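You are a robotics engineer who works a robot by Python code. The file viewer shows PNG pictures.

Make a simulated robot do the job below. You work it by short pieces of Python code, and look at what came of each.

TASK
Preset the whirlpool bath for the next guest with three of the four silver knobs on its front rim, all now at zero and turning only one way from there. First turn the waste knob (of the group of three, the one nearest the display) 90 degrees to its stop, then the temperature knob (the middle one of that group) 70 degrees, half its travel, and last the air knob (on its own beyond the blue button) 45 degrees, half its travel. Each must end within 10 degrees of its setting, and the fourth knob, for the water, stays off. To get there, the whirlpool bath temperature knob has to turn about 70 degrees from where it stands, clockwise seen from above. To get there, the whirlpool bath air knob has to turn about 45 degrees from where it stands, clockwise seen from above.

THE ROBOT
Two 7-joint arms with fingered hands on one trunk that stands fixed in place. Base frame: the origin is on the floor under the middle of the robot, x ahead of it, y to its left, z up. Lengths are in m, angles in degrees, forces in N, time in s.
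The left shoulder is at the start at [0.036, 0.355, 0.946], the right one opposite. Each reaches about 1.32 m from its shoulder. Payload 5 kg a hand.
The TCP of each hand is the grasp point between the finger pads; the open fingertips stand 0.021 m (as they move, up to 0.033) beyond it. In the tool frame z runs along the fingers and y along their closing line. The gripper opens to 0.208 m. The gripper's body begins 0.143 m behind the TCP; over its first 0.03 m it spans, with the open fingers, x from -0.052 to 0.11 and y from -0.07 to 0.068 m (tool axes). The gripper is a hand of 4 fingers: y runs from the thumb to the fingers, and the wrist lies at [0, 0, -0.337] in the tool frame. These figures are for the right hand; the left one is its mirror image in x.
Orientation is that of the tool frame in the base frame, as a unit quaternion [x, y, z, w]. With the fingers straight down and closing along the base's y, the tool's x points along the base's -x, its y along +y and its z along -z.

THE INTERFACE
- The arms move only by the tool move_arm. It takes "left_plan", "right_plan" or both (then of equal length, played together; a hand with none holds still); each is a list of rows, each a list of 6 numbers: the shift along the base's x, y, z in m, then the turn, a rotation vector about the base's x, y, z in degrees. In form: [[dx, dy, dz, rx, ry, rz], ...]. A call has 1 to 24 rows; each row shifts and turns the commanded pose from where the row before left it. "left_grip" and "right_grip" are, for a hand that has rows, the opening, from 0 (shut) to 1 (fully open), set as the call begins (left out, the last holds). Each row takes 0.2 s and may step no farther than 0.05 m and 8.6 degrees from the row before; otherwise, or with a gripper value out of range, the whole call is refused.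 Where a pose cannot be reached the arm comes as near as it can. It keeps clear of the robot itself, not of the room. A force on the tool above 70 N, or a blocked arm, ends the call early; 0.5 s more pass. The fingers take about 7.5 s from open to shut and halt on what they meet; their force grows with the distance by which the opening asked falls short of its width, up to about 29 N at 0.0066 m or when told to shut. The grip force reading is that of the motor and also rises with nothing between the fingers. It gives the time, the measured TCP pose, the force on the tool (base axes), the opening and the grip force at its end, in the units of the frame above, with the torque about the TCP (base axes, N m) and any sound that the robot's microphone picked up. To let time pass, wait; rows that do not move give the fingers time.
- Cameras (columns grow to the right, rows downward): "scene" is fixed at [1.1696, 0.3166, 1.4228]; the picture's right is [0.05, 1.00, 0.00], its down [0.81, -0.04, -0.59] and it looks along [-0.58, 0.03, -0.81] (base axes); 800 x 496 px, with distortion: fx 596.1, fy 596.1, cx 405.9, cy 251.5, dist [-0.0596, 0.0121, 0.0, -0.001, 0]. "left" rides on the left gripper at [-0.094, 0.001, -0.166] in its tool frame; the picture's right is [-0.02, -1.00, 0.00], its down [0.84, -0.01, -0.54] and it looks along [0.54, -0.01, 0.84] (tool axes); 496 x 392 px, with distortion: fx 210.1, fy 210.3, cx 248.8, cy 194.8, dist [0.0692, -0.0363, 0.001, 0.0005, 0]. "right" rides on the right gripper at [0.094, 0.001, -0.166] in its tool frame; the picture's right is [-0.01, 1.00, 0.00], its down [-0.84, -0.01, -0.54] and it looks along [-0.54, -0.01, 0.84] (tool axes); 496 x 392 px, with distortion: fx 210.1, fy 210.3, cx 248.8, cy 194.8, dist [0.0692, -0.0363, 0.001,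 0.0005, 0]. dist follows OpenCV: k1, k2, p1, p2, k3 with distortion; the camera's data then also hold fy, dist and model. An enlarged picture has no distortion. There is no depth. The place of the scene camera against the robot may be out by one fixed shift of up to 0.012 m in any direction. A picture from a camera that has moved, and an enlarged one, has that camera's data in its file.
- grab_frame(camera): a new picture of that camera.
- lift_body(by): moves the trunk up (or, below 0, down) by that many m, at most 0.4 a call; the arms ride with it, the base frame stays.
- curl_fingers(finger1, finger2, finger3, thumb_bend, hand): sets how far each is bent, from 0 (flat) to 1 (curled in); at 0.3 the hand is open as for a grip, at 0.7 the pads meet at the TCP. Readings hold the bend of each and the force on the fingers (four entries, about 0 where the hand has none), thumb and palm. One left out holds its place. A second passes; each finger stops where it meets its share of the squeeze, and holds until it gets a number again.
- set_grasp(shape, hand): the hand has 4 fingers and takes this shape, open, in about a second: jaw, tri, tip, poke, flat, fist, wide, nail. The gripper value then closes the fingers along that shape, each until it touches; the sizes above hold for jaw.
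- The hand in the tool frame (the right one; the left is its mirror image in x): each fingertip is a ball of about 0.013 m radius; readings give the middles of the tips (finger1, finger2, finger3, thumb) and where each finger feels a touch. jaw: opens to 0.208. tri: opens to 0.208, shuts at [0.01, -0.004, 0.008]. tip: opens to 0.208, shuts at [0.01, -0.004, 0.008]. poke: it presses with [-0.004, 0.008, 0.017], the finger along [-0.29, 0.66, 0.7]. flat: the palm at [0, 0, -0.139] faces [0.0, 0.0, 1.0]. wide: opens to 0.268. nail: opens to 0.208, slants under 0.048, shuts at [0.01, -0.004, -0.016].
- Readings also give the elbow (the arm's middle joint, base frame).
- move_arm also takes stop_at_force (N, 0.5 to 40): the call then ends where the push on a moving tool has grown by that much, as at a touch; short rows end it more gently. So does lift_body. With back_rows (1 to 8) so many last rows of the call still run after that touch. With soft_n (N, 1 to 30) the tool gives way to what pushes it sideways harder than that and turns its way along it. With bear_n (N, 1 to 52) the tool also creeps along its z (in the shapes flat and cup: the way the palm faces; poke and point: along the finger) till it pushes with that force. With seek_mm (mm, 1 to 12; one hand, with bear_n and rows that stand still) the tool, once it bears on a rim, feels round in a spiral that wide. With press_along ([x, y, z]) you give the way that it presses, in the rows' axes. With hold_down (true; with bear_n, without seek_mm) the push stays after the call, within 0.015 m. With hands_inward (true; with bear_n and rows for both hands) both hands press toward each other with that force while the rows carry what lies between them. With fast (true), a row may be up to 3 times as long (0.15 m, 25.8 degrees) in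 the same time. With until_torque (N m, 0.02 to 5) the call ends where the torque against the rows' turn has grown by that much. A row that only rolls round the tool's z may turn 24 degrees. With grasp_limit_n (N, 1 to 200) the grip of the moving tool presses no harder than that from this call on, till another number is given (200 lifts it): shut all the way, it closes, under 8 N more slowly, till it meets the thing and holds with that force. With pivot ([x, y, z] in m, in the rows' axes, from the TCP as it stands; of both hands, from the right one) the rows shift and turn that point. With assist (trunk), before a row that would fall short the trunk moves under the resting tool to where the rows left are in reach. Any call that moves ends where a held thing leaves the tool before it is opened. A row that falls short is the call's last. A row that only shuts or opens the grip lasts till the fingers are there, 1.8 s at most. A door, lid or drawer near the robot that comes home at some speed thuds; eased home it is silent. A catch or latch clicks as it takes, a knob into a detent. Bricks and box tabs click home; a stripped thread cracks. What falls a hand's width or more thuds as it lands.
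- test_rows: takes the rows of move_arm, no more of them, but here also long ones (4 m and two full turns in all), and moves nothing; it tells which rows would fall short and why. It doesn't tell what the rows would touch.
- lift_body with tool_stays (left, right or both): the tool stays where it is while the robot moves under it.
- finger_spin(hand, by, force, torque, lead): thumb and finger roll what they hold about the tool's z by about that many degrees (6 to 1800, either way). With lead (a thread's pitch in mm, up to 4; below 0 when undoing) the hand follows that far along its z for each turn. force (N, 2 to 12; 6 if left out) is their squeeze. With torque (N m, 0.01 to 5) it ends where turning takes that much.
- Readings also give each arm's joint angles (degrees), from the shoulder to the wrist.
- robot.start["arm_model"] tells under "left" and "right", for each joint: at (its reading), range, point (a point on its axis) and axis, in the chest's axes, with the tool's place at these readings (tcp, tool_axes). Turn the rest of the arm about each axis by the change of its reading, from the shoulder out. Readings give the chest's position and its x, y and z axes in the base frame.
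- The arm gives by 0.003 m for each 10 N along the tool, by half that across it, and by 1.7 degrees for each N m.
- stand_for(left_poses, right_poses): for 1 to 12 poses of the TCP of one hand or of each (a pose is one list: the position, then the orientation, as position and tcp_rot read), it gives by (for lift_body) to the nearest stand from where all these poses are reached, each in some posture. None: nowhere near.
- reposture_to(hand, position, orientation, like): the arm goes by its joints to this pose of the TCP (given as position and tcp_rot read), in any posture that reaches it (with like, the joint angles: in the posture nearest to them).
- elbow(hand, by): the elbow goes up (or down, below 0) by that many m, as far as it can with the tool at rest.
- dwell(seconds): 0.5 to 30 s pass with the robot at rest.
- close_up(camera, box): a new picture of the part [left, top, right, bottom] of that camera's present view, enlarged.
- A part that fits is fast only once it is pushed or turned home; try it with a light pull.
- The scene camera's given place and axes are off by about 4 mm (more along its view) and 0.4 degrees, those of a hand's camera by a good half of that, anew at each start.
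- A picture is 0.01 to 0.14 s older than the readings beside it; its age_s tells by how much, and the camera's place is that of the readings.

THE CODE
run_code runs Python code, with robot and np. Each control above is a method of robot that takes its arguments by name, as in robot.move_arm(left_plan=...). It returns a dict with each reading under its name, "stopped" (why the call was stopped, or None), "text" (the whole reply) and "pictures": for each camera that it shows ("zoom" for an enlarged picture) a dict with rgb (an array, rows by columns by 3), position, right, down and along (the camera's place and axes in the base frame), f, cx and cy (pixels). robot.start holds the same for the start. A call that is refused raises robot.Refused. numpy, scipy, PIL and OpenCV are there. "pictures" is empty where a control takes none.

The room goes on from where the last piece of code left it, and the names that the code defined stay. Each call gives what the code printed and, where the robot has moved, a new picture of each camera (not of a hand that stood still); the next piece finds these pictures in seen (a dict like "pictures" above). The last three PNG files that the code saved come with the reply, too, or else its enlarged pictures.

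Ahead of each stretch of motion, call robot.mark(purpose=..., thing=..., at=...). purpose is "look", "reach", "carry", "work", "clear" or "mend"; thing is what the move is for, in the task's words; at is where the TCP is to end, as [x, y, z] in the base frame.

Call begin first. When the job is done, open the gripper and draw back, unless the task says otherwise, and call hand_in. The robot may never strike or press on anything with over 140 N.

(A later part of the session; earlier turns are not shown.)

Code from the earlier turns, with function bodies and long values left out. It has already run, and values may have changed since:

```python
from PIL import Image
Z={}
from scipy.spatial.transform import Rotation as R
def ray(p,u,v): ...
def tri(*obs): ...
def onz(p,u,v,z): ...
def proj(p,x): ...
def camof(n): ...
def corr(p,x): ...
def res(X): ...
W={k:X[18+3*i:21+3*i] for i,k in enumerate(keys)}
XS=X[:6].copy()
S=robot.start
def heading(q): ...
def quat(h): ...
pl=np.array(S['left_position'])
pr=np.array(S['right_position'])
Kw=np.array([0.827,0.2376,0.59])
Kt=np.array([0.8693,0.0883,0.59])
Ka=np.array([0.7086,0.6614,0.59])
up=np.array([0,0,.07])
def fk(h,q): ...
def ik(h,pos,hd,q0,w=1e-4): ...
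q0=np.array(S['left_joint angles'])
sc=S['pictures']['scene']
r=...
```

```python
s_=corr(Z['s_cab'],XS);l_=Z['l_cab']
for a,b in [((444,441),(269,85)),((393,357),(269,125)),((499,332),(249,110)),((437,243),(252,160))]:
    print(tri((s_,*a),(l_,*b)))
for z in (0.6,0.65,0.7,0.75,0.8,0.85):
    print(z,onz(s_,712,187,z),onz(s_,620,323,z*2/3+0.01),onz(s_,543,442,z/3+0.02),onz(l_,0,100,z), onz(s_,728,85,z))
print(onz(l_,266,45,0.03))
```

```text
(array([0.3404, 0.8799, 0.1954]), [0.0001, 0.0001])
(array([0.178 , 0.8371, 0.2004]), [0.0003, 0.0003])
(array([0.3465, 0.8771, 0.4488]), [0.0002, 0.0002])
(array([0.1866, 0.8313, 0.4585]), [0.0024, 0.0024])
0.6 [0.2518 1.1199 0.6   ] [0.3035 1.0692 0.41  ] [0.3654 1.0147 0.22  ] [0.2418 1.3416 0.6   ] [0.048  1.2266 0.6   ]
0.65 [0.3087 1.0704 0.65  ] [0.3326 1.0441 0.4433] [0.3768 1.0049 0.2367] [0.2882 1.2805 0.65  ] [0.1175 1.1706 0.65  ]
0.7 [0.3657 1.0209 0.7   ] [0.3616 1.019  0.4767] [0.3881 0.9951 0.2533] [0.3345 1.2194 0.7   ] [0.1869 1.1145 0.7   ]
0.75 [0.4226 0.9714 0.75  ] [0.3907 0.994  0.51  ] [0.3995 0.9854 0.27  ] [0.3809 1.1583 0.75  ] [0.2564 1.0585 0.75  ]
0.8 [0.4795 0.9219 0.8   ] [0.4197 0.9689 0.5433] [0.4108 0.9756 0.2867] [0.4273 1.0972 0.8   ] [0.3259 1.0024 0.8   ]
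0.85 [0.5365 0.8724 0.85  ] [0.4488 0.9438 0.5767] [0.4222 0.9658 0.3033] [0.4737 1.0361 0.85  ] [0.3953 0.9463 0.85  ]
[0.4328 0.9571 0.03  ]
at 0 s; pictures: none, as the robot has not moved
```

```python
print(onz(l_,0,270,.76),onz(l_,60,205,.76),onz(l_,10,172,.76),onz(l_,12,295,.76), proj(l_,[0.05,0.9,0.76]),proj(l_,[0.05,0.9,0.9]))
tips=np.array([[x,y,0.008] for x in(-.029,.029) for y in(-.117,.117)])
def pathinfo(qa,qb):
    pa=fk('left',qa)[0];pb=fk('left',qb)[0];u=(pb-pa)/np.linalg.norm(pb-pa)
    zs=[];dv=[];tz=[];ez=[];tl=[]
    for t in np.linspace(0,1,31):
        p,Rm,pts=fk('left',qa+(qb-qa)*t);zs.append(p[2]);s_=np.clip((p-pa)@u,0,np.linalg.norm(pb-pa));dv.append(np.linalg.norm(p-pa-u*s_))
        tz.append((tips@Rm.T+p)[:,2].min()-.013);e=pts[3];tl.append(np.degrees(np.arccos(min(1,-Rm[2,2]))))
        if e[1]>0.96+(e[0]-.43)*.28-0.08: ez.append(e[2])
    return dict(sink=round(min(pa[2],pb[2])-min(zs),3),dev=round(max(dv),3),tipz=round(min(tz),3),elbowz=round(min(ez+[9]),3),tilt=round(max(tl)))
for z in (0.66,0.75,0.85):
  for hd in (60,):
    for like in ([60,15,-30,80,-110,110,0],[90,29,-78,80,-95,99,20],[105,29,-102,80,-79,85,19],[125,22,-135,80,-60,65,19],[135,15,-146,80,-45,55,19],[105,29,-102,80,100,-85,-160]):
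        q1,e=ik('left',np.array([*Kw[:2],z]),hd,np.array(like,float))
        print(z,hd,q1.round(0),round(e,3),{k:float(v) for k,v in pathinfo(q0,q1).items()})
r=robot.close_up(camera='left',box=[0,180,110,380]);Image.fromarray((255*(r['pictures']['zoom']['rgb']/255.)**0.7).astype(np.uint8)).save('a.png')
```

```text
[-0.1316  1.28    0.76  ] [0.1794 1.1063 0.76  ] [0.2381 1.1709 0.76  ] [-0.2621  1.2872  0.76  ] [171.9637 265.7628] [127.8415 336.6947]
0.66 60 [  75.   23.  -52.   80. -115.  115.   16.] 0.0 {'sink': 0.12, 'dev': 0.318, 'tipz': 0.505, 'elbowz': 0.791, 'tilt': 21.0}
0.66 60 [ 90.  29. -78.  80. -95.  99.  20.] 0.0 {'sink': 0.106, 'dev': 0.296, 'tipz': 0.512, 'elbowz': 0.827, 'tilt': 27.0}
0.66 60 [ 105.   29. -102.   80.  -79.   85.   19.] 0.0 {'sink': 0.101, 'dev': 0.281, 'tipz': 0.505, 'elbowz': 0.842, 'tilt': 33.0}
0.66 60 [ 122.   21. -132.   80.  -56.   68.   12.] 0.0 {'sink': 0.103, 'dev': 0.265, 'tipz': 0.488, 'elbowz': 0.846, 'tilt': 45.0}
0.66 60 [ 127.   15. -144.   80.  -44.   62.    6.] 0.0 {'sink': 0.104, 'dev': 0.258, 'tipz': 0.48, 'elbowz': 0.843, 'tilt': 51.0}
0.66 60 [ 105.   29. -102.   79.  101.  -85. -161.] 0.0 {'sink': 0.031, 'dev': 0.397, 'tipz': 0.542, 'elbowz': 0.842, 'tilt': 96.0}
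0.75 60 [  85.   24.  -59.   77. -105.  115.   18.] 0.0 {'sink': 0.152, 'dev': 0.289, 'tipz': 0.555, 'elbowz': 0.81, 'tilt': 25.0}
0.75 60 [ 95.  28. -76.  77. -92. 105.  20.] 0.0 {'sink': 0.144, 'dev': 0.277, 'tipz': 0.557, 'elbowz': 0.833, 'tilt': 29.0}
0.75 60 [ 110.   28. -100.   77.  -76.   91.   18.] 0.0 {'sink': 0.141, 'dev': 0.267, 'tipz': 0.549, 'elbowz': 0.85, 'tilt': 35.0}
0.75 60 [ 126.   21. -129.   77.  -53.   75.   10.] 0.0 {'sink': 0.146, 'dev': 0.259, 'tipz': 0.529, 'elbowz': 0.86, 'tilt': 46.0}
0.75 60 [ 132.   16. -142.   77.  -41.   69.    4.] 0.0 {'sink': 0.15, 'dev': 0.256, 'tipz': 0.518, 'elbowz': 0.852, 'tilt': 52.0}
0.75 60 [ 110.   28. -100.   77.  104.  -91. -162.] 0.0 {'sink': 0.046, 'dev': 0.415, 'tipz': 0.609, 'elbowz': 0.849, 'tilt': 98.0}
0.85 60 [ 97.  24. -66.  72. -95. 115.  18.] 0.0 {'sink': 0.2, 'dev': 0.259, 'tipz': 0.597, 'elbowz': 0.827, 'tilt': 30.0}
0.85 60 [102.  25. -74.  72. -89. 111.  18.] 0.0 {'sink': 0.197, 'dev': 0.256, 'tipz': 0.596, 'elbowz': 0.836, 'tilt': 32.0}
0.85 60 [115.  26. -98.  72. -72.  98.  16.] 0.0 {'sink': 0.197, 'dev': 0.252, 'tipz': 0.587, 'elbowz': 0.86, 'tilt': 38.0}
0.85 60 [ 131.   20. -127.   72.  -50.   83.    8.] 0.0 {'sink': 0.207, 'dev': 0.256, 'tipz': 0.563, 'elbowz': 0.865, 'tilt': 48.0}
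0.85 60 [ 136.   15. -140.   72.  -39.   77.    2.] 0.0 {'sink': 0.214, 'dev': 0.259, 'tipz': 0.551, 'elbowz': 0.859, 'tilt': 53.0}
0.85 60 [ 115.   26.  -97.   72.  107.  -98. -164.] 0.0 {'sink': 0.074, 'dev': 0.439, 'tipz': 0.672, 'elbowz': 0.86, 'tilt': 101.0}
at 0 s; pictures: a.png
```

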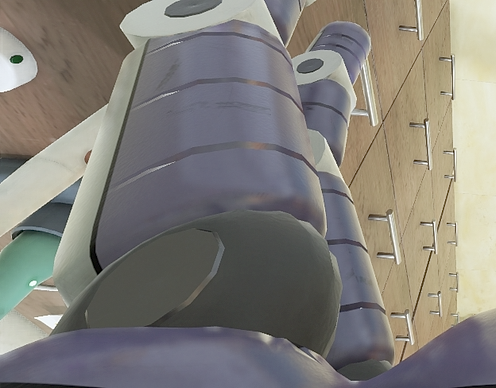

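```python
for lift in (0.15,0.2):
  qs,e=ik('left',pl-[0,0,lift],22.4,q0);print(lift,qs.round(0),e,fk('left',qs)[2][3])
  for z in (0.72,0.8):
    for like in ([60,20,-50,80,-110,100,20],[80,29,-78,80,-95,90,20],[95,29,-102,80,-79,75,19]):
        q1,e=ik('left',np.array([*Kw[:2],z-lift]),60,np.array(like,float))
        print(z,q1.round(0),round(e,3),{k:float(v) for k,v in pathinfo(qs,q1).items()})
  for K,h in((Kw,-35),(Kt,86),(Kt,10),(Ka,60)):
    q,e=ik('left',K-[0,0,lift],h,np.array([80,29,-78,80,-95,90,20.]));print('  ',q.round(0),round(e,4),fk('left',q)[2][3]+[0,0,lift])
```

```text
0.15 [-14. 119.  12.  99. -63.  79. -53.] 1.6667266505681075e-06 [0.1479 0.7952 1.1794]
0.72 [  70.   24.  -55.   80. -117.  108.   15.] 0.0 {'sink': 0.113, 'dev': 0.26, 'tipz': 0.422, 'elbowz': 0.764, 'tilt': 18.0}
0.72 [ 85.  29. -80.  80. -99.  94.  20.] 0.0 {'sink': 0.105, 'dev': 0.243, 'tipz': 0.424, 'elbowz': 0.797, 'tilt': 24.0}
0.72 [ 100.   29. -104.   80.  -83.   80.   20.] 0.0 {'sink': 0.104, 'dev': 0.233, 'tipz': 0.415, 'elbowz': 0.821, 'tilt': 31.0}
0.8 [  75.   23.  -54.   80. -114.  114.   16.] 0.0 {'sink': 0.145, 'dev': 0.238, 'tipz': 0.466, 'elbowz': 0.786, 'tilt': 20.0}
0.8 [ 89.  29. -78.  80. -96.  99.  20.] 0.0 {'sink': 0.136, 'dev': 0.224, 'tipz': 0.467, 'elbowz': 0.804, 'tilt': 25.0}
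0.8 [ 104.   29. -102.   80.  -79.   85.   19.] 0.0 {'sink': 0.136, 'dev': 0.218, 'tipz': 0.457, 'elbowz': 0.829, 'tilt': 32.0}
   [  80.   28.  -88.   76. -100.   83.  -76.] 0.0 [0.4907 0.5627 0.9891]
   [  79.   10.  -83.   59. -105.   86.   44.] 0.0 [0.5281 0.4114 0.9695]
   [  80.   11.  -87.   59. -102.   84.  -32.] 0.0 [0.531  0.4126 0.9822]
   [ 73.  65. -81.  88. -98.  80.  -8.] 0.0 [0.2671 0.8034 1.0136]
0.2 [-17. 118.  11. 101. -66.  75. -52.] 2.1081003305343257e-06 [0.1557 0.8015 1.1629]
0.72 [  67.   24.  -57.   79. -119.  105.   14.] 0.0 {'sink': 0.109, 'dev': 0.253, 'tipz': 0.379, 'elbowz': 0.753, 'tilt': 17.0}
0.72 [  82.   29.  -81.   79. -101.   91.   19.] 0.0 {'sink': 0.102, 'dev': 0.238, 'tipz': 0.379, 'elbowz': 0.785, 'tilt': 23.0}
0.72 [  97.   28. -106.   79.  -84.   77.   20.] 0.0 {'sink': 0.102, 'dev': 0.23, 'tipz': 0.369, 'elbowz': 0.807, 'tilt': 30.0}
0.8 [  72.   24.  -55.   80. -116.  110.   15.] 0.0 {'sink': 0.139, 'dev': 0.23, 'tipz': 0.424, 'elbowz': 0.776, 'tilt': 18.0}
0.8 [ 86.  29. -79.  80. -98.  96.  20.] 0.0 {'sink': 0.132, 'dev': 0.218, 'tipz': 0.424, 'elbowz': 0.793, 'tilt': 24.0}
0.8 [ 101.   29. -104.   80.  -81.   82.   20.] 0.0 {'sink': 0.133, 'dev': 0.213, 'tipz': 0.413, 'elbowz': 0.816, 'tilt': 31.0}
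   [  78.   27.  -89.   74. -102.   80.  -77.] 0.0 [0.4891 0.5541 1.018 ]
   [  76.    9.  -84.   56. -106.   83.   42.] 0.0 [0.5226 0.4008 0.9961]
   [  78.    9.  -88.   56. -103.   81.  -33.] 0.0 [0.5262 0.4017 1.0087]
   [ 70.  64. -82.  86. -99.  76.  -8.] 0.0 [0.2729 0.797  1.0471]
at 0 s; pictures: none, as the robot has not moved
```

```python
def show(r,h='left'):
    print('stopped:',r['stopped'])
    for k,v in r.items():
        if k.startswith(h) or k in('time_s','chest position') or not(k.startswith(('left','right','chest','trunk')) or k in('text','pictures','stopped')): print(' ',k,v)
    print('  heading',round(heading(r[h+'_tcp_rot']),1))
robot.mark(purpose='reach',thing='waste knob',at=[0.827,0.2376,0.59])
r=robot.lift_body(by=0.18,tool_stays='left');show(r);print(r['right_position'],r['chest axes'])
if r['stopped'] is None:
    try:
        r=robot.reposture_to(hand='left',position=[0.82,0.255,0.80],orientation=list(quat(58)),like=[92,29,-88,80,-92,90,20]);show(r)
    except robot.Refused as e: print('refused',e)
```

```text
stopped: None
  time_s 3.4
  left_position [0.6066, 0.7118, 0.9189]
  left_tcp_rot [-0.194, 0.981, 0.0, 0.001]
  left_wrist_force [0.8, 0.0, 0.0]
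  left_torque [-0.01, 0.02, -0.04]
  left_width 0.2079
  left_grip_force 0.0
  left_shape jaw
  left_bend [0.3, 0.3, 0.3, 0.3]
  left_finger forces [0.0, 0.0, 0.1, 0.0, 0.1, 0.0]
  left_fingertips [[-0.029, 0.1172, 0.0075], [0.0285, 0.1171, 0.0078], [0.0293, -0.1176, 0.0082], [-0.0292, -0.1175, 0.0084]]
  left_joint angles [-21.5, 120.4, 12.6, 98.4, -63.1, 75.3, -53.6]
  left_elbow [0.153, 0.7902, 1.3582]
  chest position [0.0013, 0.0002, 1.1257]
  heading 22.4
[0.6746, 0.0001, 1.0702] [[1.0, 0.0, -0.0044], [0.0, 1.0, 0.0], [0.0044, 0.0, 1.0]]
stopped: None
  time_s 11.9
  left_position [0.821, 0.2549, 0.8006]
  left_tcp_rot [-0.486, 0.874, 0.0, -0.003]
  left_wrist_force [-0.2, -1.0, 0.6]
  left_torque [0.02, 0.0, -0.01]
  left_width 0.208
  left_grip_force 0.0
  left_shape jaw
  left_bend [0.3, 0.3, 0.3, 0.3]
  left_finger forces [0.0, 0.0, 0.0, 0.1, 0.0, 0.1]
  left_fingertips [[-0.029, 0.1172, 0.0075], [0.0285, 0.1171, 0.0078], [0.0293, -0.1176, 0.0082], [-0.0292, -0.1175, 0.0084]]
  left_joint angles [89.8, 30.4, -88.1, 78.4, -90.3, 91.6, 16.2]
  left_elbow [0.4782, 0.5789, 1.1241]
  chest position [0.0011, 0.0002, 1.1261]
  heading 58.2
at 12 s; pictures: scene, right, left
```

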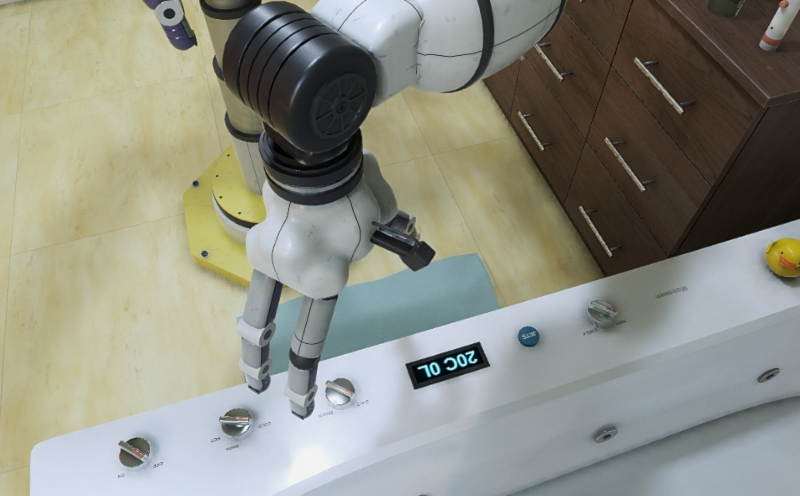

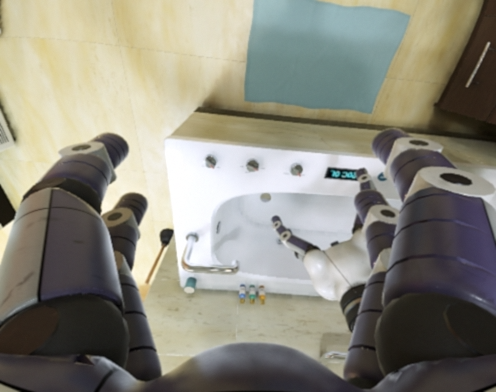

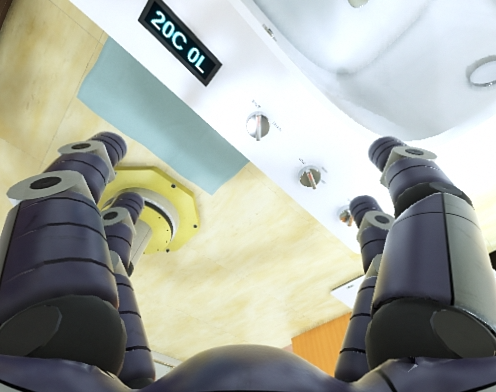

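```python
cur=r
def zoom_at(cam,X,half,name):
    p=robot.grab_frame(camera=cam)['pictures'][cam];u,v=proj(p,X)
    asp=0.79 if cam!='scene' else 0.62
    z=robot.close_up(camera=cam,box=[int(u-half),int(v-half*asp),int(u+half),int(v+half*asp)])['pictures']['zoom']
    Z[name]=z;Image.fromarray(z['rgb']).save(name+'.png');return z
for n,K in(('waste',Kw),('temp',Kt)):
    z=zoom_at('left',K-[0,0,.012],32,'l_'+n+'2')
    for k in W:
        if k.startswith(n):print(k,proj(z,W[k]))
p=np.array(cur['left_position'])
print(robot.test_rows(left_plan=[[*(Kw-p),0,0,2],[0,0,0,0,0,-95],[0,0,.05,0,0,0],[*(Kt-Kw),0,0,121],[0,0,-.05,0,0,0],[0,0,0,0,0,-75],[0,0,.05,0,0,0],[*(Ka-Kt),0,0,49],[0,0,-.05,0,0,0],[0,0,0,0,0,-50]])['text'])
```

```text
waste red out [255.4211 112.4095]
waste red in [256.1499 186.6989]
waste tail [254.4841 290.6987]
waste DRAIN N [425.3645 212.3104]
waste DRAIN D [374.2007 160.5053]
waste SHUT S [212.6144  -6.2731]
temp red out [241.3893 152.6032]
temp red in [262.7203 204.1148]
temp tail [290.1092 274.4265]
temp COLD C [171.5862  38.3873]
temp HOT O [349.2868 219.0838]
every row is in reach
left fingertips at the last pose, as now bent (base frame): [[0.716, 0.782, 0.581], [0.659, 0.772, 0.581], [0.699, 0.541, 0.581], [0.756, 0.551, 0.581]]
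at 12 s; pictures: scene, l_waste2.png, l_temp2.png
```

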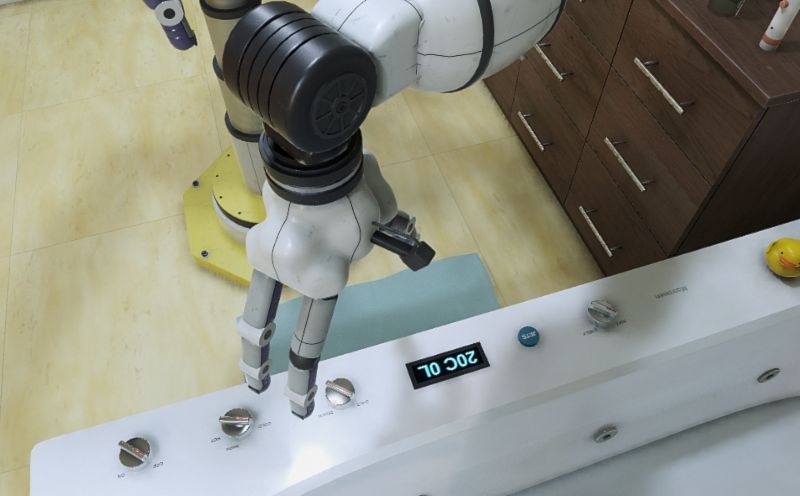

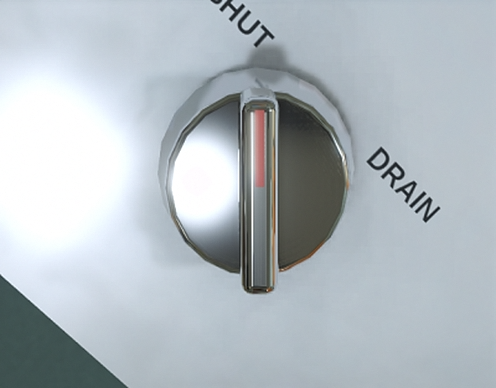

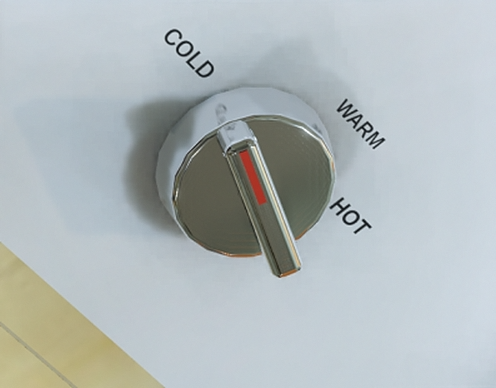

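```python
def rows_to(cur,pos,hd,n):
    p=np.array(cur['left_position']);rv=(R.from_quat(quat(hd))*R.from_quat(cur['left_tcp_rot']).inv()).as_rotvec(degrees=True)
    return [list(map(float,np.r_[(np.array(pos)-p)/n,rv/n]))]*n
robot.mark(purpose='reach',thing='waste knob',at=[0.8275,0.237,0.59])
cur=robot.move_arm(left_plan=rows_to(cur,[0.8275,0.237,0.628],60.5,24),left_grip=0.024/0.208);show(cur)
```

```text
stopped: None
  time_s 17.1
  left_position [0.8257, 0.2381, 0.6272]
  left_tcp_rot [-0.501, 0.866, 0.002, 0.003]
  left_wrist_force [0.1, -0.4, 0.6]
  left_torque [0.04, -0.01, -0.01]
  left_width 0.0238
  left_grip_force 0.1
  left_shape jaw
  left_bend [0.65, 0.65, 0.65, 0.66]
  left_finger forces [0.0, 0.0, 0.0, 0.1, 0.0, 0.0]
  left_fingertips [[-0.029, 0.0252, 0.0079], [0.0295, 0.0249, 0.008], [0.0288, -0.0253, 0.008], [-0.0294, -0.0246, 0.0101]]
  left_joint angles [79.9, 26.9, -91.8, 73.7, -97.5, 81.4, 17.7]
  left_elbow [0.484, 0.5553, 1.0452]
  left joints allow a turn about the tool's z of [190.0, -150.0]
  chest position [0.0014, 0.0002, 1.1262]
  heading 60.1
at 17 s; pictures: scene, left
```

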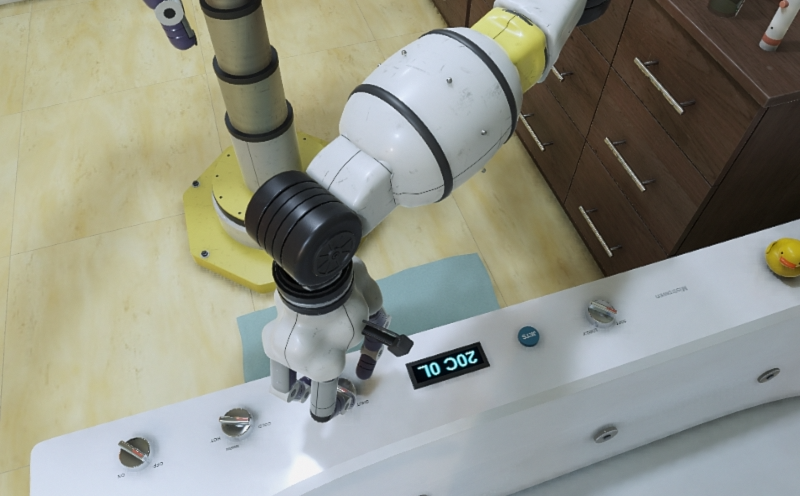

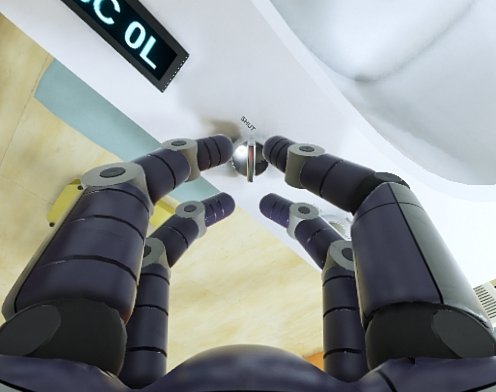

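```python
from PIL import ImageDraw
def overlay(name,pts=(),tipsr=None):
    z=Z[name];im=Image.fromarray(z['rgb']).resize((z['rgb'].shape[1]*2,z['rgb'].shape[0]*2),Image.BICUBIC);d=ImageDraw.Draw(im)
    for X_ in pts:
        u,v=proj(z,X_)*2;d.ellipse([u-3,v-3,u+3,v+3],outline='lime')
    if tipsr is not None:
        for t in tipsr['left_fingertips']:
            X_=np.array(tipsr['left_position'])+R.from_quat(tipsr['left_tcp_rot']).apply(t)
            u,v=proj(z,X_)*2;rr=2*z['f']*.013/((X_-z['position'])@z['along']);d.ellipse([u-rr,v-rr,u+rr,v+rr],outline='yellow')
    im.save(name+'.png')
z=zoom_at('left',Kw+[0,0,.01],70,'l_waste3')
overlay('l_waste3',[W[k] for k in W if k.startswith('waste')],cur)
for k in W:
    if k.startswith('waste'):print(k,proj(z,W[k])*2)
g=robot.grab_frame(camera='left');print(g.keys(),g.get('left_position'))
```

```text
waste red out [503.0649 218.2462]
waste red in [502.4784 324.5118]
waste tail [498.051  465.2217]
waste DRAIN N [751.8175 344.4203]
waste DRAIN D [680.6983 271.8577]
waste SHUT S [445.6736  27.1742]
dict_keys(['stopped', 'text', 'taken', 'pictures']) None
at 17 s; pictures: l_waste3.png
```

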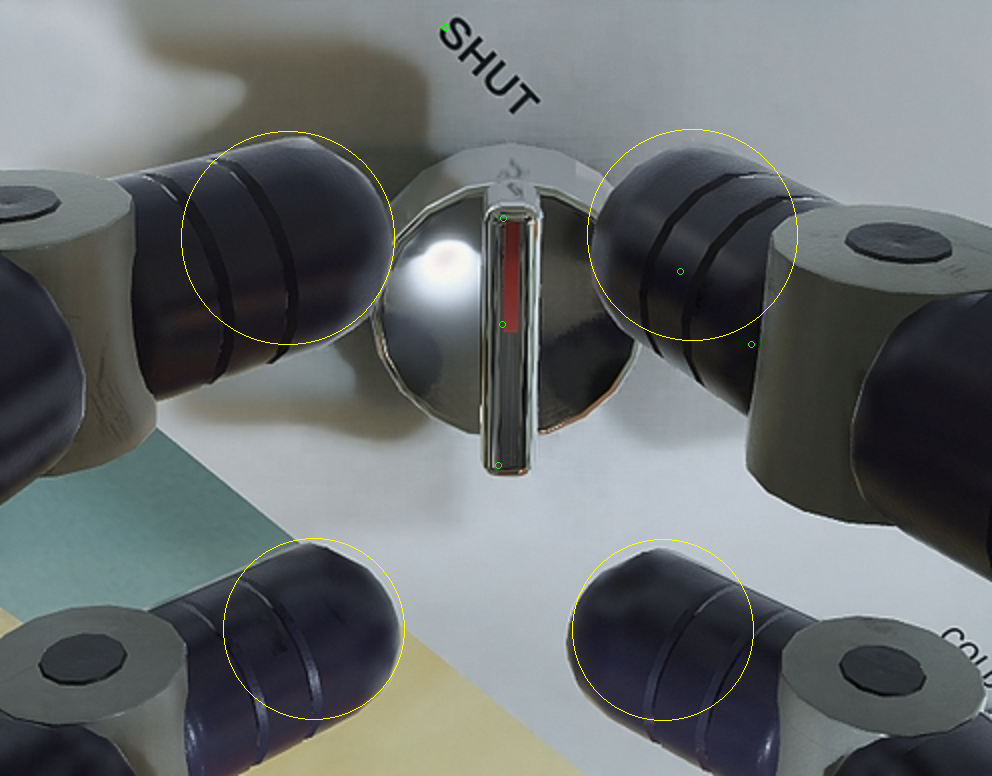

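```python
Kw=np.array([0.8279,0.237,0.591])
cur=robot.move_arm(left_plan=rows_to(cur,Kw,60.4,7),stop_at_force=6);show(cur)
if cur['stopped'] is None:
    cur=robot.move_arm(left_plan=[[0]*6]*5,left_grip=0,grasp_limit_n=14);show(cur)
z=zoom_at('left',Kw-[0,0,.01],70,'l_waste4');overlay('l_waste4',[],cur)
```

```text
stopped: None
  time_s 19.0
  left_position [0.8292, 0.2366, 0.5894]
  left_tcp_rot [-0.506, 0.863, -0.001, 0.001]
  left_wrist_force [0.5, -0.4, 0.1]
  left_torque [-0.02, -0.02, -0.01]
  left_width 0.0238
  left_grip_force 0.1
  left_shape jaw
  left_bend [0.65, 0.65, 0.65, 0.66]
  left_finger forces [0.1, 0.1, 0.0, 0.1, 0.0, 0.1]
  left_fingertips [[-0.029, 0.0252, 0.0079], [0.0295, 0.0249, 0.008], [0.0288, -0.0253, 0.008], [-0.0294, -0.0246, 0.0101]]
  left_joint angles [77.6, 25.9, -92.2, 71.1, -98.4, 79.0, 16.9]
  left_elbow [0.4835, 0.5457, 1.0227]
  left joints allow a turn about the tool's z of [190.0, -150.0]
  chest position [0.0014, 0.0002, 1.1261]
  heading 60.8
stopped: None
  time_s 21.1
  left_position [0.8286, 0.2362, 0.5898]
  left_tcp_rot [-0.504, 0.864, -0.001, 0.003]
  left_wrist_force [0.0, -2.1, 0.8]
  left_mean force [0.08, -0.8, 0.2]
  left_torque [0.09, -0.09, -0.11]
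  left_width 0.0001
  left_grip_force 14.0
  left_shape jaw
  left_bend [0.7, 0.71, 0.71, 0.7]
  left_finger forces [14.5, 9.1, 8.6, 0.1, 13.5, 0.0]
  left_fingertips [[-0.029, 0.0146, 0.008], [0.0295, 0.0098, 0.0075], [0.0297, -0.0083, 0.0068], [-0.03, -0.0121, 0.0076]]
  left_touch [[-0.0242, 0.0055, 0.0096], [0.0208, 0.0043, 0.007], [0.0202, -0.0037, 0.0075], [-0.0247, -0.0041, 0.0085]]
  left_joint angles [77.7, 25.9, -92.3, 71.3, -98.7, 78.9, 17.0]
  left_elbow [0.4835, 0.5457, 1.0227]
  left joints allow a turn about the tool's z of [190.0, -150.0]
  chest position [0.0014, 0.0002, 1.1262]
  heading 60.5
at 21 s; pictures: scene, left, l_waste4.png
```

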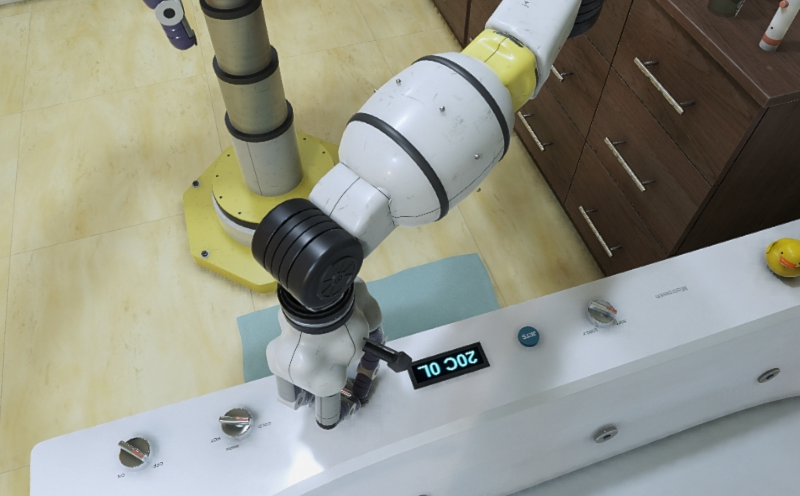

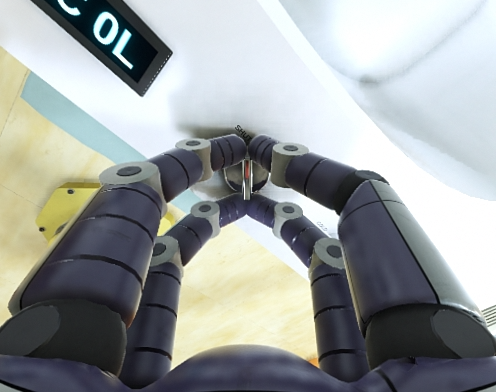

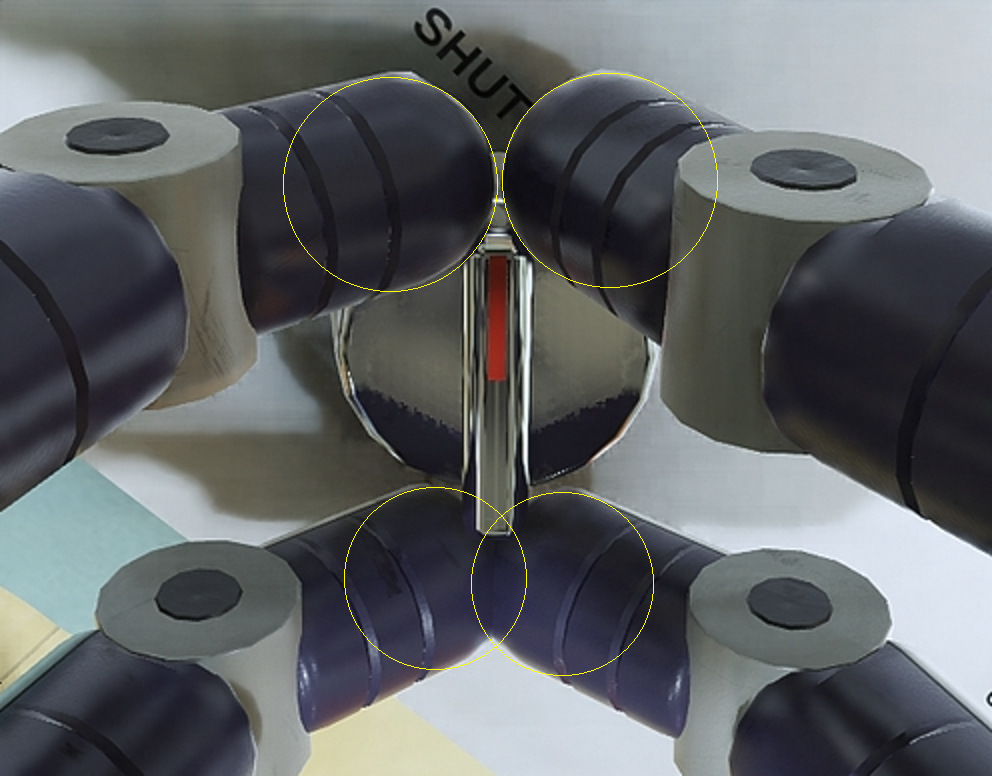

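```python
def centre(cur):
    t=np.array([x for x in cur['left_touch'] if x is not None and len(x)==3]);c=np.r_[(t[:,0].max()+t[:,0].min())/2,(t[:,1].max()+t[:,1].min())/2,0]
    v=R.from_quat(cur['left_tcp_rot']).apply(c);v[2]=0;return v
pv=centre(cur);print(pv)
robot.mark(purpose='work',thing='waste knob',at=list(map(float,Kw)))
cur=robot.move_arm(left_plan=[[0,0,0,0,0,-a] for a in [3,5]+[7]*10+[5,3,2,2,1.5,1.5]],pivot=list(map(float,pv)),until_torque=0.45);show(cur)
z=zoom_at('left',Kw-[0,0,.01],70,'l_waste5');overlay('l_waste5',[],cur)
```

```text
[0.0004 0.002  0.    ]
stopped: None
  time_s 25.8
  left_position [0.8279, 0.2401, 0.591]
  left_tcp_rot [0.278, 0.96, 0.0, 0.003]
  left_wrist_force [2.7, -0.1, -1.2]
  left_torque [-0.06, -0.07, 0.07]
  left_width 0.0004
  left_grip_force 14.3
  left_shape jaw
  left_bend [0.69, 0.71, 0.71, 0.7]
  left_finger forces [14.4, 0.1, 0.0, 0.0, 13.5, 0.1]
  left_fingertips [[-0.0293, 0.0156, 0.009], [0.0295, 0.0098, 0.0075], [0.0284, -0.01, 0.0071], [-0.0299, -0.0112, 0.0085]]
  left_touch [[-0.025, 0.0057, 0.0093], None, None, [-0.0247, -0.0037, 0.0088]]
  left_joint angles [79.4, 26.2, -95.4, 71.8, -96.3, 77.2, -75.6]
  left_elbow [0.4883, 0.5462, 1.0349]
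  left joints allow a turn about the tool's z of [90.0, -250.0]
  chest position [0.0015, -0.0004, 1.1281]
  heading -32.3
at 26 s; pictures: scene, left, l_waste5.png
```

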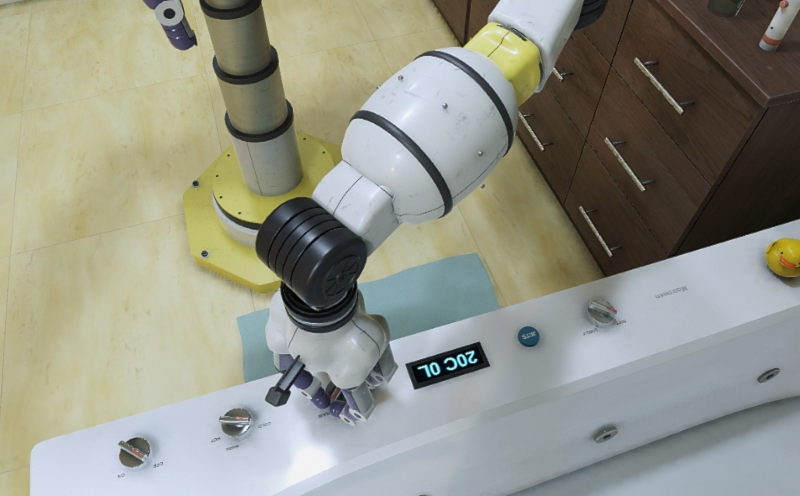

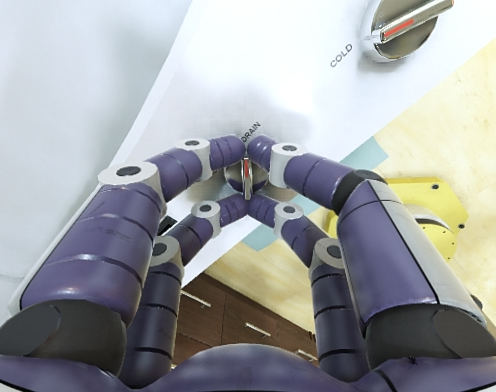

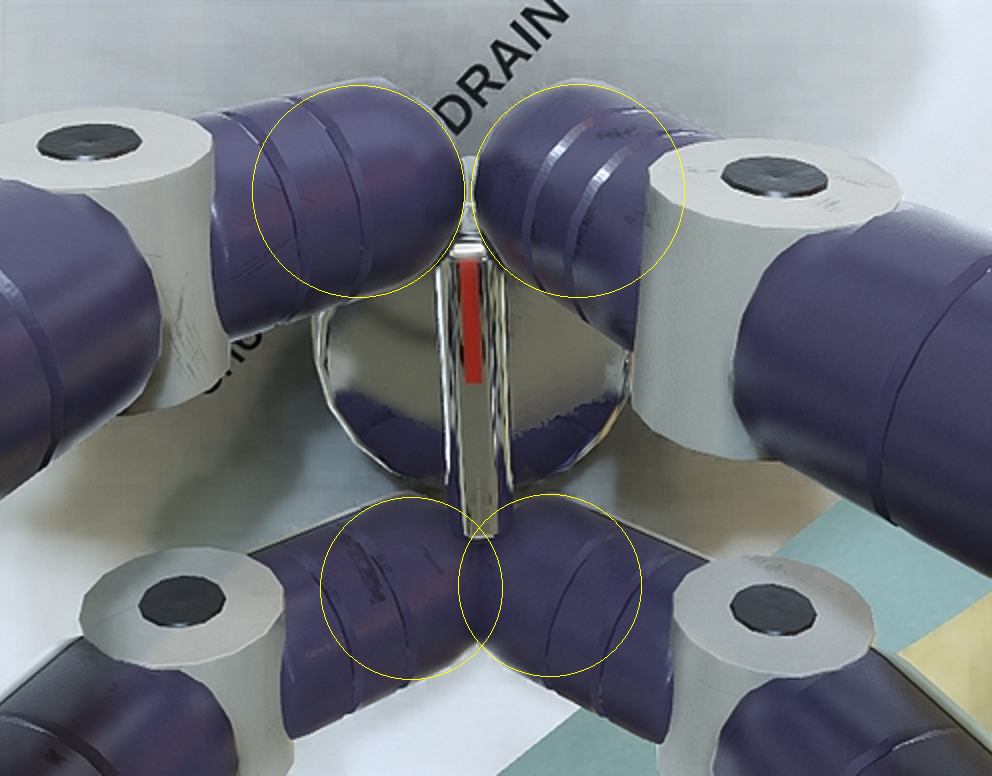

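```python
def barang(name,red,tail,s=2,z=0.587):
    a=onz(Z[name],red[0]/s,red[1]/s,z);b=onz(Z[name],tail[0]/s,tail[1]/s,z);d=a-b
    return round(float(np.degrees(np.arctan2(d[1],d[0]))),1),(a+b)/2,round(float(np.linalg.norm(d)),4)
print(barang('l_waste3',(512,223),(507,470)))
print(barang('l_waste4',(498,256),(494,531)))
print(barang('l_waste5',(469,262),(481,535)))
z=zoom_at('left',Kt+[0,0.004,-.008],55,'l_temp3');overlay('l_temp3',[W[k] for k in W if k.startswith('temp')])
for k in W:
    if k.startswith('temp'):print(k,proj(z,W[k])*2)
```

```text
(60.3, array([0.828 , 0.2366, 0.587 ]), 0.0405)
(60.3, array([0.8283, 0.2387, 0.587 ]), 0.04)
(-29.4, array([0.8304, 0.2397, 0.587 ]), 0.0401)
Traceback (most recent call last):
  File "code20", line 8, in <module>
    z=zoom_at('left',Kt+[0,0.004,-.008],55,'l_temp3');overlay('l_temp3',[W[k] for k in W if k.startswith('temp')])
  File "code15", line 6, in zoom_at
    z=robot.close_up(camera=cam,box=[int(u-half),int(v-half*asp),int(u+half),int(v+half*asp)])['pictures']['zoom']
      ~~~~~~~~~~~~~~^^^^^^^^^^^^^^^^^^^^^^^^^^^^^^^^^^^^^^^^^^^^^^^^^^^^^^^^^^^^^^^^^^^^^^^^^^
Refused: -13 is not a number from 0 to 392
at 26 s; pictures: none, as the robot has not moved
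```

```python
robot.mark(purpose='clear',thing='waste knob',at=[0.828,0.240,0.621])
cur=robot.move_arm(left_plan=[[0]*6]*4+[[0,0,.008,0,0,0],[0,0,.011,0,0,0],[0,0,.011,0,0,0]],left_grip=0.024/0.208);show(cur)
if cur['stopped'] is None and cur['left_width']>0.018:
    Kt=np.array([0.8702,0.0882,0.591])
    robot.mark(purpose='reach',thing='temperature knob',at=list(map(float,Kt)))
    cur=robot.move_arm(left_plan=rows_to(cur,[*Kt[:2],0.624],86.0,15));show(cur)
    z=zoom_at('left',Kt+[0,0,.01],70,'l_temp3');overlay('l_temp3',[W[k] for k in W if k.startswith('temp')],cur)
```

```text
stopped: None
  time_s 29.0
  left_position [0.8277, 0.2398, 0.6207]
  left_tcp_rot [0.279, 0.96, -0.001, 0.0]
  left_wrist_force [0.1, -0.2, 1.1]
  left_torque [0.0, 0.02, -0.02]
  left_width 0.0233
  left_grip_force 0.0
  left_shape jaw
  left_bend [0.65, 0.65, 0.66, 0.66]
  left_finger forces [0.1, 0.0, 0.0, 0.0, 0.0, 0.0]
  left_fingertips [[-0.0295, 0.0251, 0.0078], [0.0291, 0.0253, 0.0091], [0.0282, -0.0237, 0.0079], [-0.0298, -0.0246, 0.0095]]
  left_joint angles [81.1, 26.7, -94.7, 73.0, -95.3, 79.2, -75.4]
  left_elbow [0.485, 0.5505, 1.0487]
  left joints allow a turn about the tool's z of [90.0, -250.0]
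  chest position [0.0011, -0.0005, 1.1281]
  heading -32.4
stopped: None
  time_s 32.4
  left_position [0.8695, 0.0881, 0.6237]
  left_tcp_rot [-0.684, 0.729, 0.001, 0.001]
  left_wrist_force [0.3, 0.0, -1.1]
  left_torque [0.03, -0.03, -0.02]
  left_width 0.0233
  left_grip_force 0.0
  left_shape jaw
  left_bend [0.65, 0.65, 0.66, 0.66]
  left_finger forces [0.0, 0.1, 0.1, 0.1, 0.1, 0.1]
  left_fingertips [[-0.0295, 0.0251, 0.0078], [0.0291, 0.0253, 0.0091], [0.0282, -0.0237, 0.0079], [-0.0298, -0.0246, 0.0095]]
  left_joint angles [79.9, 8.9, -91.8, 54.7, -96.6, 81.5, 42.8]
  left_elbow [0.5207, 0.3974, 1.0333]
  left joints allow a turn about the tool's z of [210.0, -130.0]
  chest position [0.002, -0.0002, 1.1281]
  heading 86.4
at 32 s; pictures: scene, left, l_temp3.png
```

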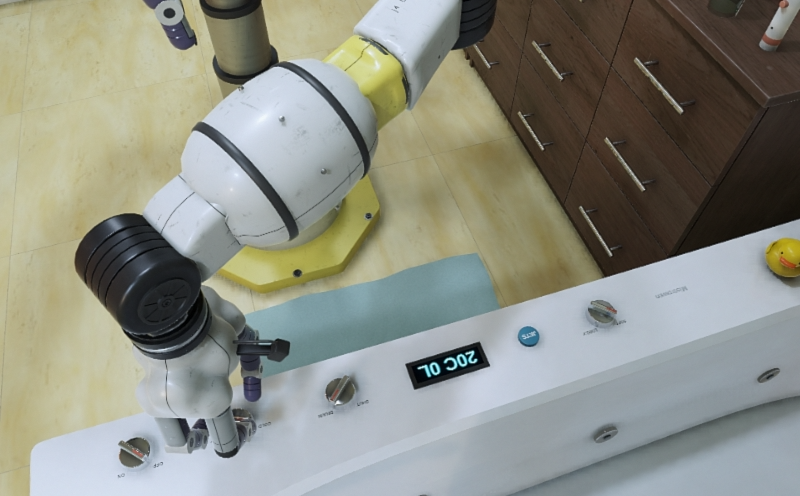

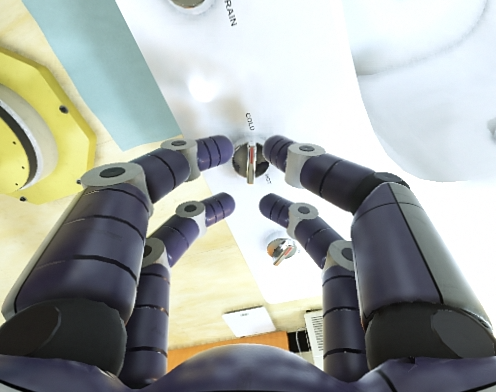

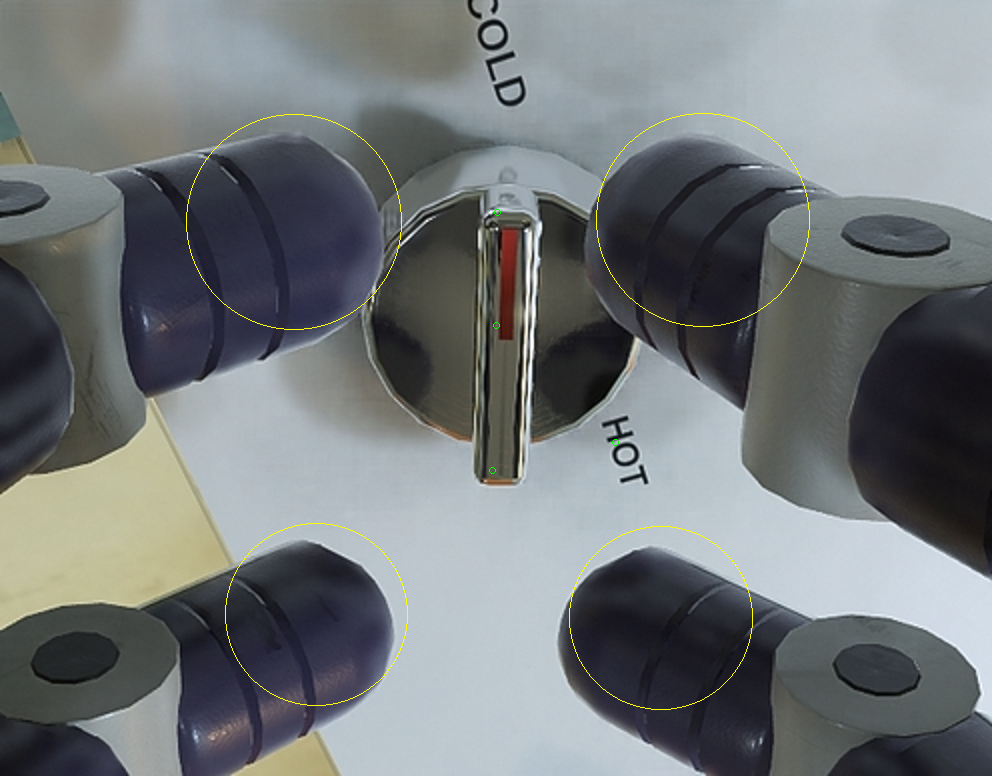

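```python
p0=S['pictures']['left'];R0=R.from_quat(S['left_tcp_rot']).as_matrix()
Cax=R0.T@np.c_[p0['right'],p0['down'],p0['along']];Cpos=R0.T@(p0['position']-pl)
def tcp_from(p):
    Rm=R.from_matrix(np.c_[p['right'],p['down'],p['along']]@Cax.T)
    return {'left_position':p['position']-Rm.apply(Cpos),'left_tcp_rot':Rm.as_quat()}
for n in('l_waste3','l_waste4','l_waste5','l_temp3'):
    t=tcp_from(Z[n]);print(n,t,heading(t['left_tcp_rot']))
print(barang('l_temp3',(509,228),(500,479)))
```

```text
l_waste3 {'left_position': array([0.8266, 0.2383, 0.6274]), 'left_tcp_rot': array([-0.5018,  0.865 ,  0.0033,  0.0043])} 60.23741759486366
l_waste4 {'left_position': array([0.8298, 0.2377, 0.5892]), 'left_tcp_rot': array([-0.5038,  0.8638, -0.0002,  0.0037])} 60.50634507103689
l_waste5 {'left_position': array([0.8298, 0.238 , 0.5907]), 'left_tcp_rot': array([ 0.2774,  0.9608, -0.0004,  0.0023])} -32.20924547200829
l_temp3 {'left_position': array([0.8683, 0.0879, 0.6244]), 'left_tcp_rot': array([-0.6844,  0.7291,  0.0013,  0.0016])} 86.37077483079995
(85.6, array([0.8706, 0.0863, 0.587 ]), 0.0406)
at 32 s; pictures: none, as the robot has not moved
```

```python
cur=robot.move_arm(left_plan=[[0.002/6,0,-0.0335/6,0,0,-0.5/6]]*6,stop_at_force=6);print(cur['stopped'],cur['left_position'])
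if cur['stopped'] is None:
    cur=robot.move_arm(left_plan=[[0]*6]*5,left_grip=0,grasp_limit_n=14);show(cur)
z=zoom_at('left',Kt-[0,0,.01],70,'l_temp4');overlay('l_temp4')
```

```text
None [0.8711, 0.088, 0.5889]
stopped: None
  time_s 36.1
  left_position [0.8714, 0.0878, 0.5885]
  left_tcp_rot [-0.679, 0.735, 0.002, 0.001]
  left_wrist_force [2.9, -1.5, 0.1]
  left_mean force [1.34, -0.16, 0.29]
  left_torque [0.13, -0.02, -0.1]
  left_width 0.0
  left_grip_force 14.4
  left_shape jaw
  left_bend [0.7, 0.71, 0.71, 0.7]
  left_finger forces [13.4, 9.4, 8.9, 0.0, 14.8, 0.1]
  left_fingertips [[-0.0283, 0.0131, 0.0077], [0.0292, 0.0095, 0.0081], [0.029, -0.0108, 0.0071], [-0.029, -0.0131, 0.009]]
  left_touch [[-0.0247, 0.0043, 0.0089], [0.0204, 0.0034, 0.0085], [0.0213, -0.0051, 0.007], [-0.0247, -0.0045, 0.0087]]
  left_joint angles [78.0, 7.6, -92.5, 51.6, -97.3, 79.5, 40.4]
  left_elbow [0.5188, 0.3846, 1.0169]
  left joints allow a turn about the tool's z of [210.0, -130.0]
  chest position [0.0022, -0.0001, 1.128]
  heading 85.5
at 36 s; pictures: scene, left, l_temp4.png
```

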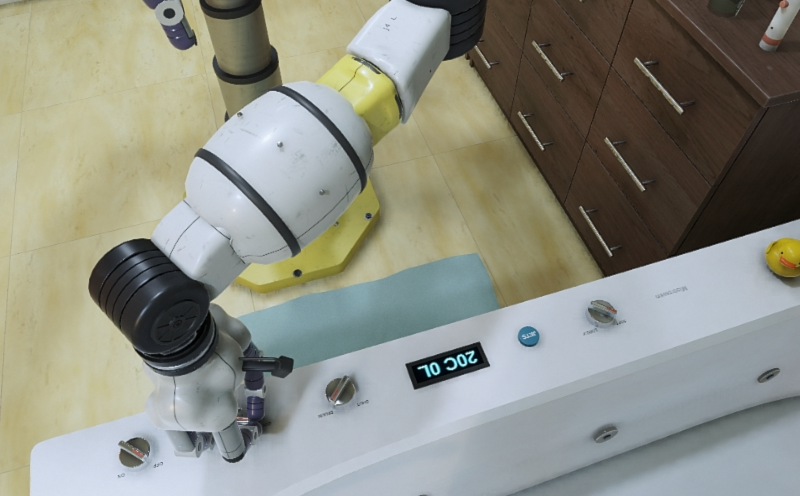

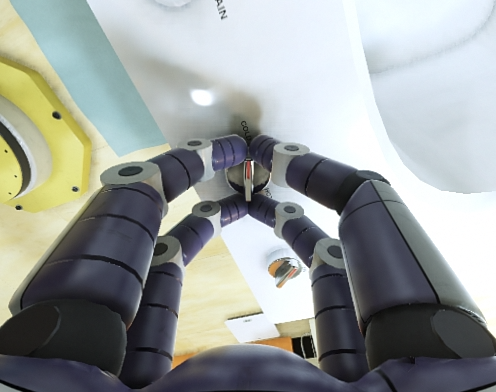

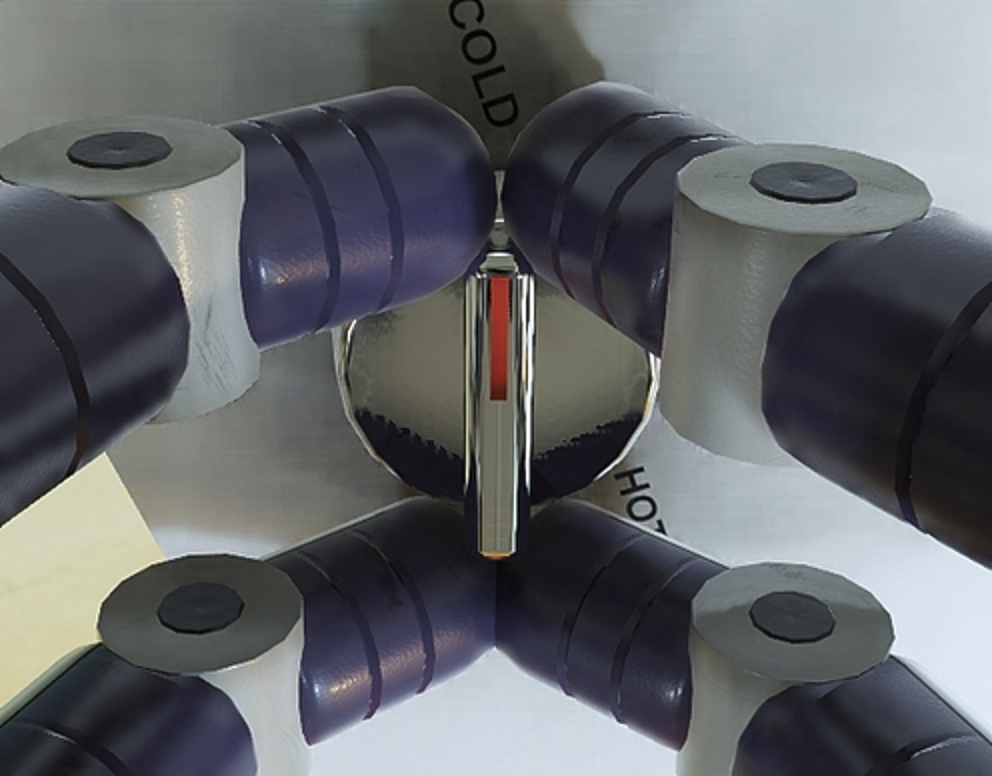

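```python
print(barang('l_temp4',(499,276),(497,551)))
robot.mark(purpose='work',thing='temperature knob',at=list(map(float,Kt)))
cur=robot.move_arm(left_plan=[[0,0,0,0,0,-a] for a in [3,5]+[7]*8+[4.5,2.5]],pivot=[0.0001,0.0008,0],until_torque=0.6);show(cur)
z=zoom_at('left',Kt-[0,0,.01],70,'l_temp5');overlay('l_temp5')
```

```text
(85.8, array([0.87  , 0.0866, 0.587 ]), 0.0404)
stopped: None
  time_s 39.0
  left_position [0.8698, 0.0895, 0.5885]
  left_tcp_rot [-0.128, 0.992, 0.003, 0.002]
  left_wrist_force [-0.6, 1.9, -0.6]
  left_torque [0.08, -0.07, 0.04]
  left_width 0.0
  left_grip_force 14.1
  left_shape jaw
  left_bend [0.7, 0.71, 0.71, 0.7]
  left_finger forces [15.4, 10.4, 9.0, 0.0, 13.7, 0.0]
  left_fingertips [[-0.0283, 0.0131, 0.0077], [0.0292, 0.0095, 0.0081], [0.029, -0.0108, 0.0071], [-0.03, -0.0111, 0.0087]]
  left_touch [[-0.0239, 0.0053, 0.0081], [0.0206, 0.0045, 0.0082], [0.0211, -0.0046, 0.0069], [-0.025, -0.0038, 0.008]]
  left_joint angles [78.7, 7.9, -94.2, 52.4, -96.0, 78.6, -29.8]
  left_elbow [0.5214, 0.387, 1.0247]
  left joints allow a turn about the tool's z of [140.0, -200.0]
  chest position [0.0022, -0.0002, 1.128]
  heading 14.7
at 39 s; pictures: scene, left, l_temp5.png
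```

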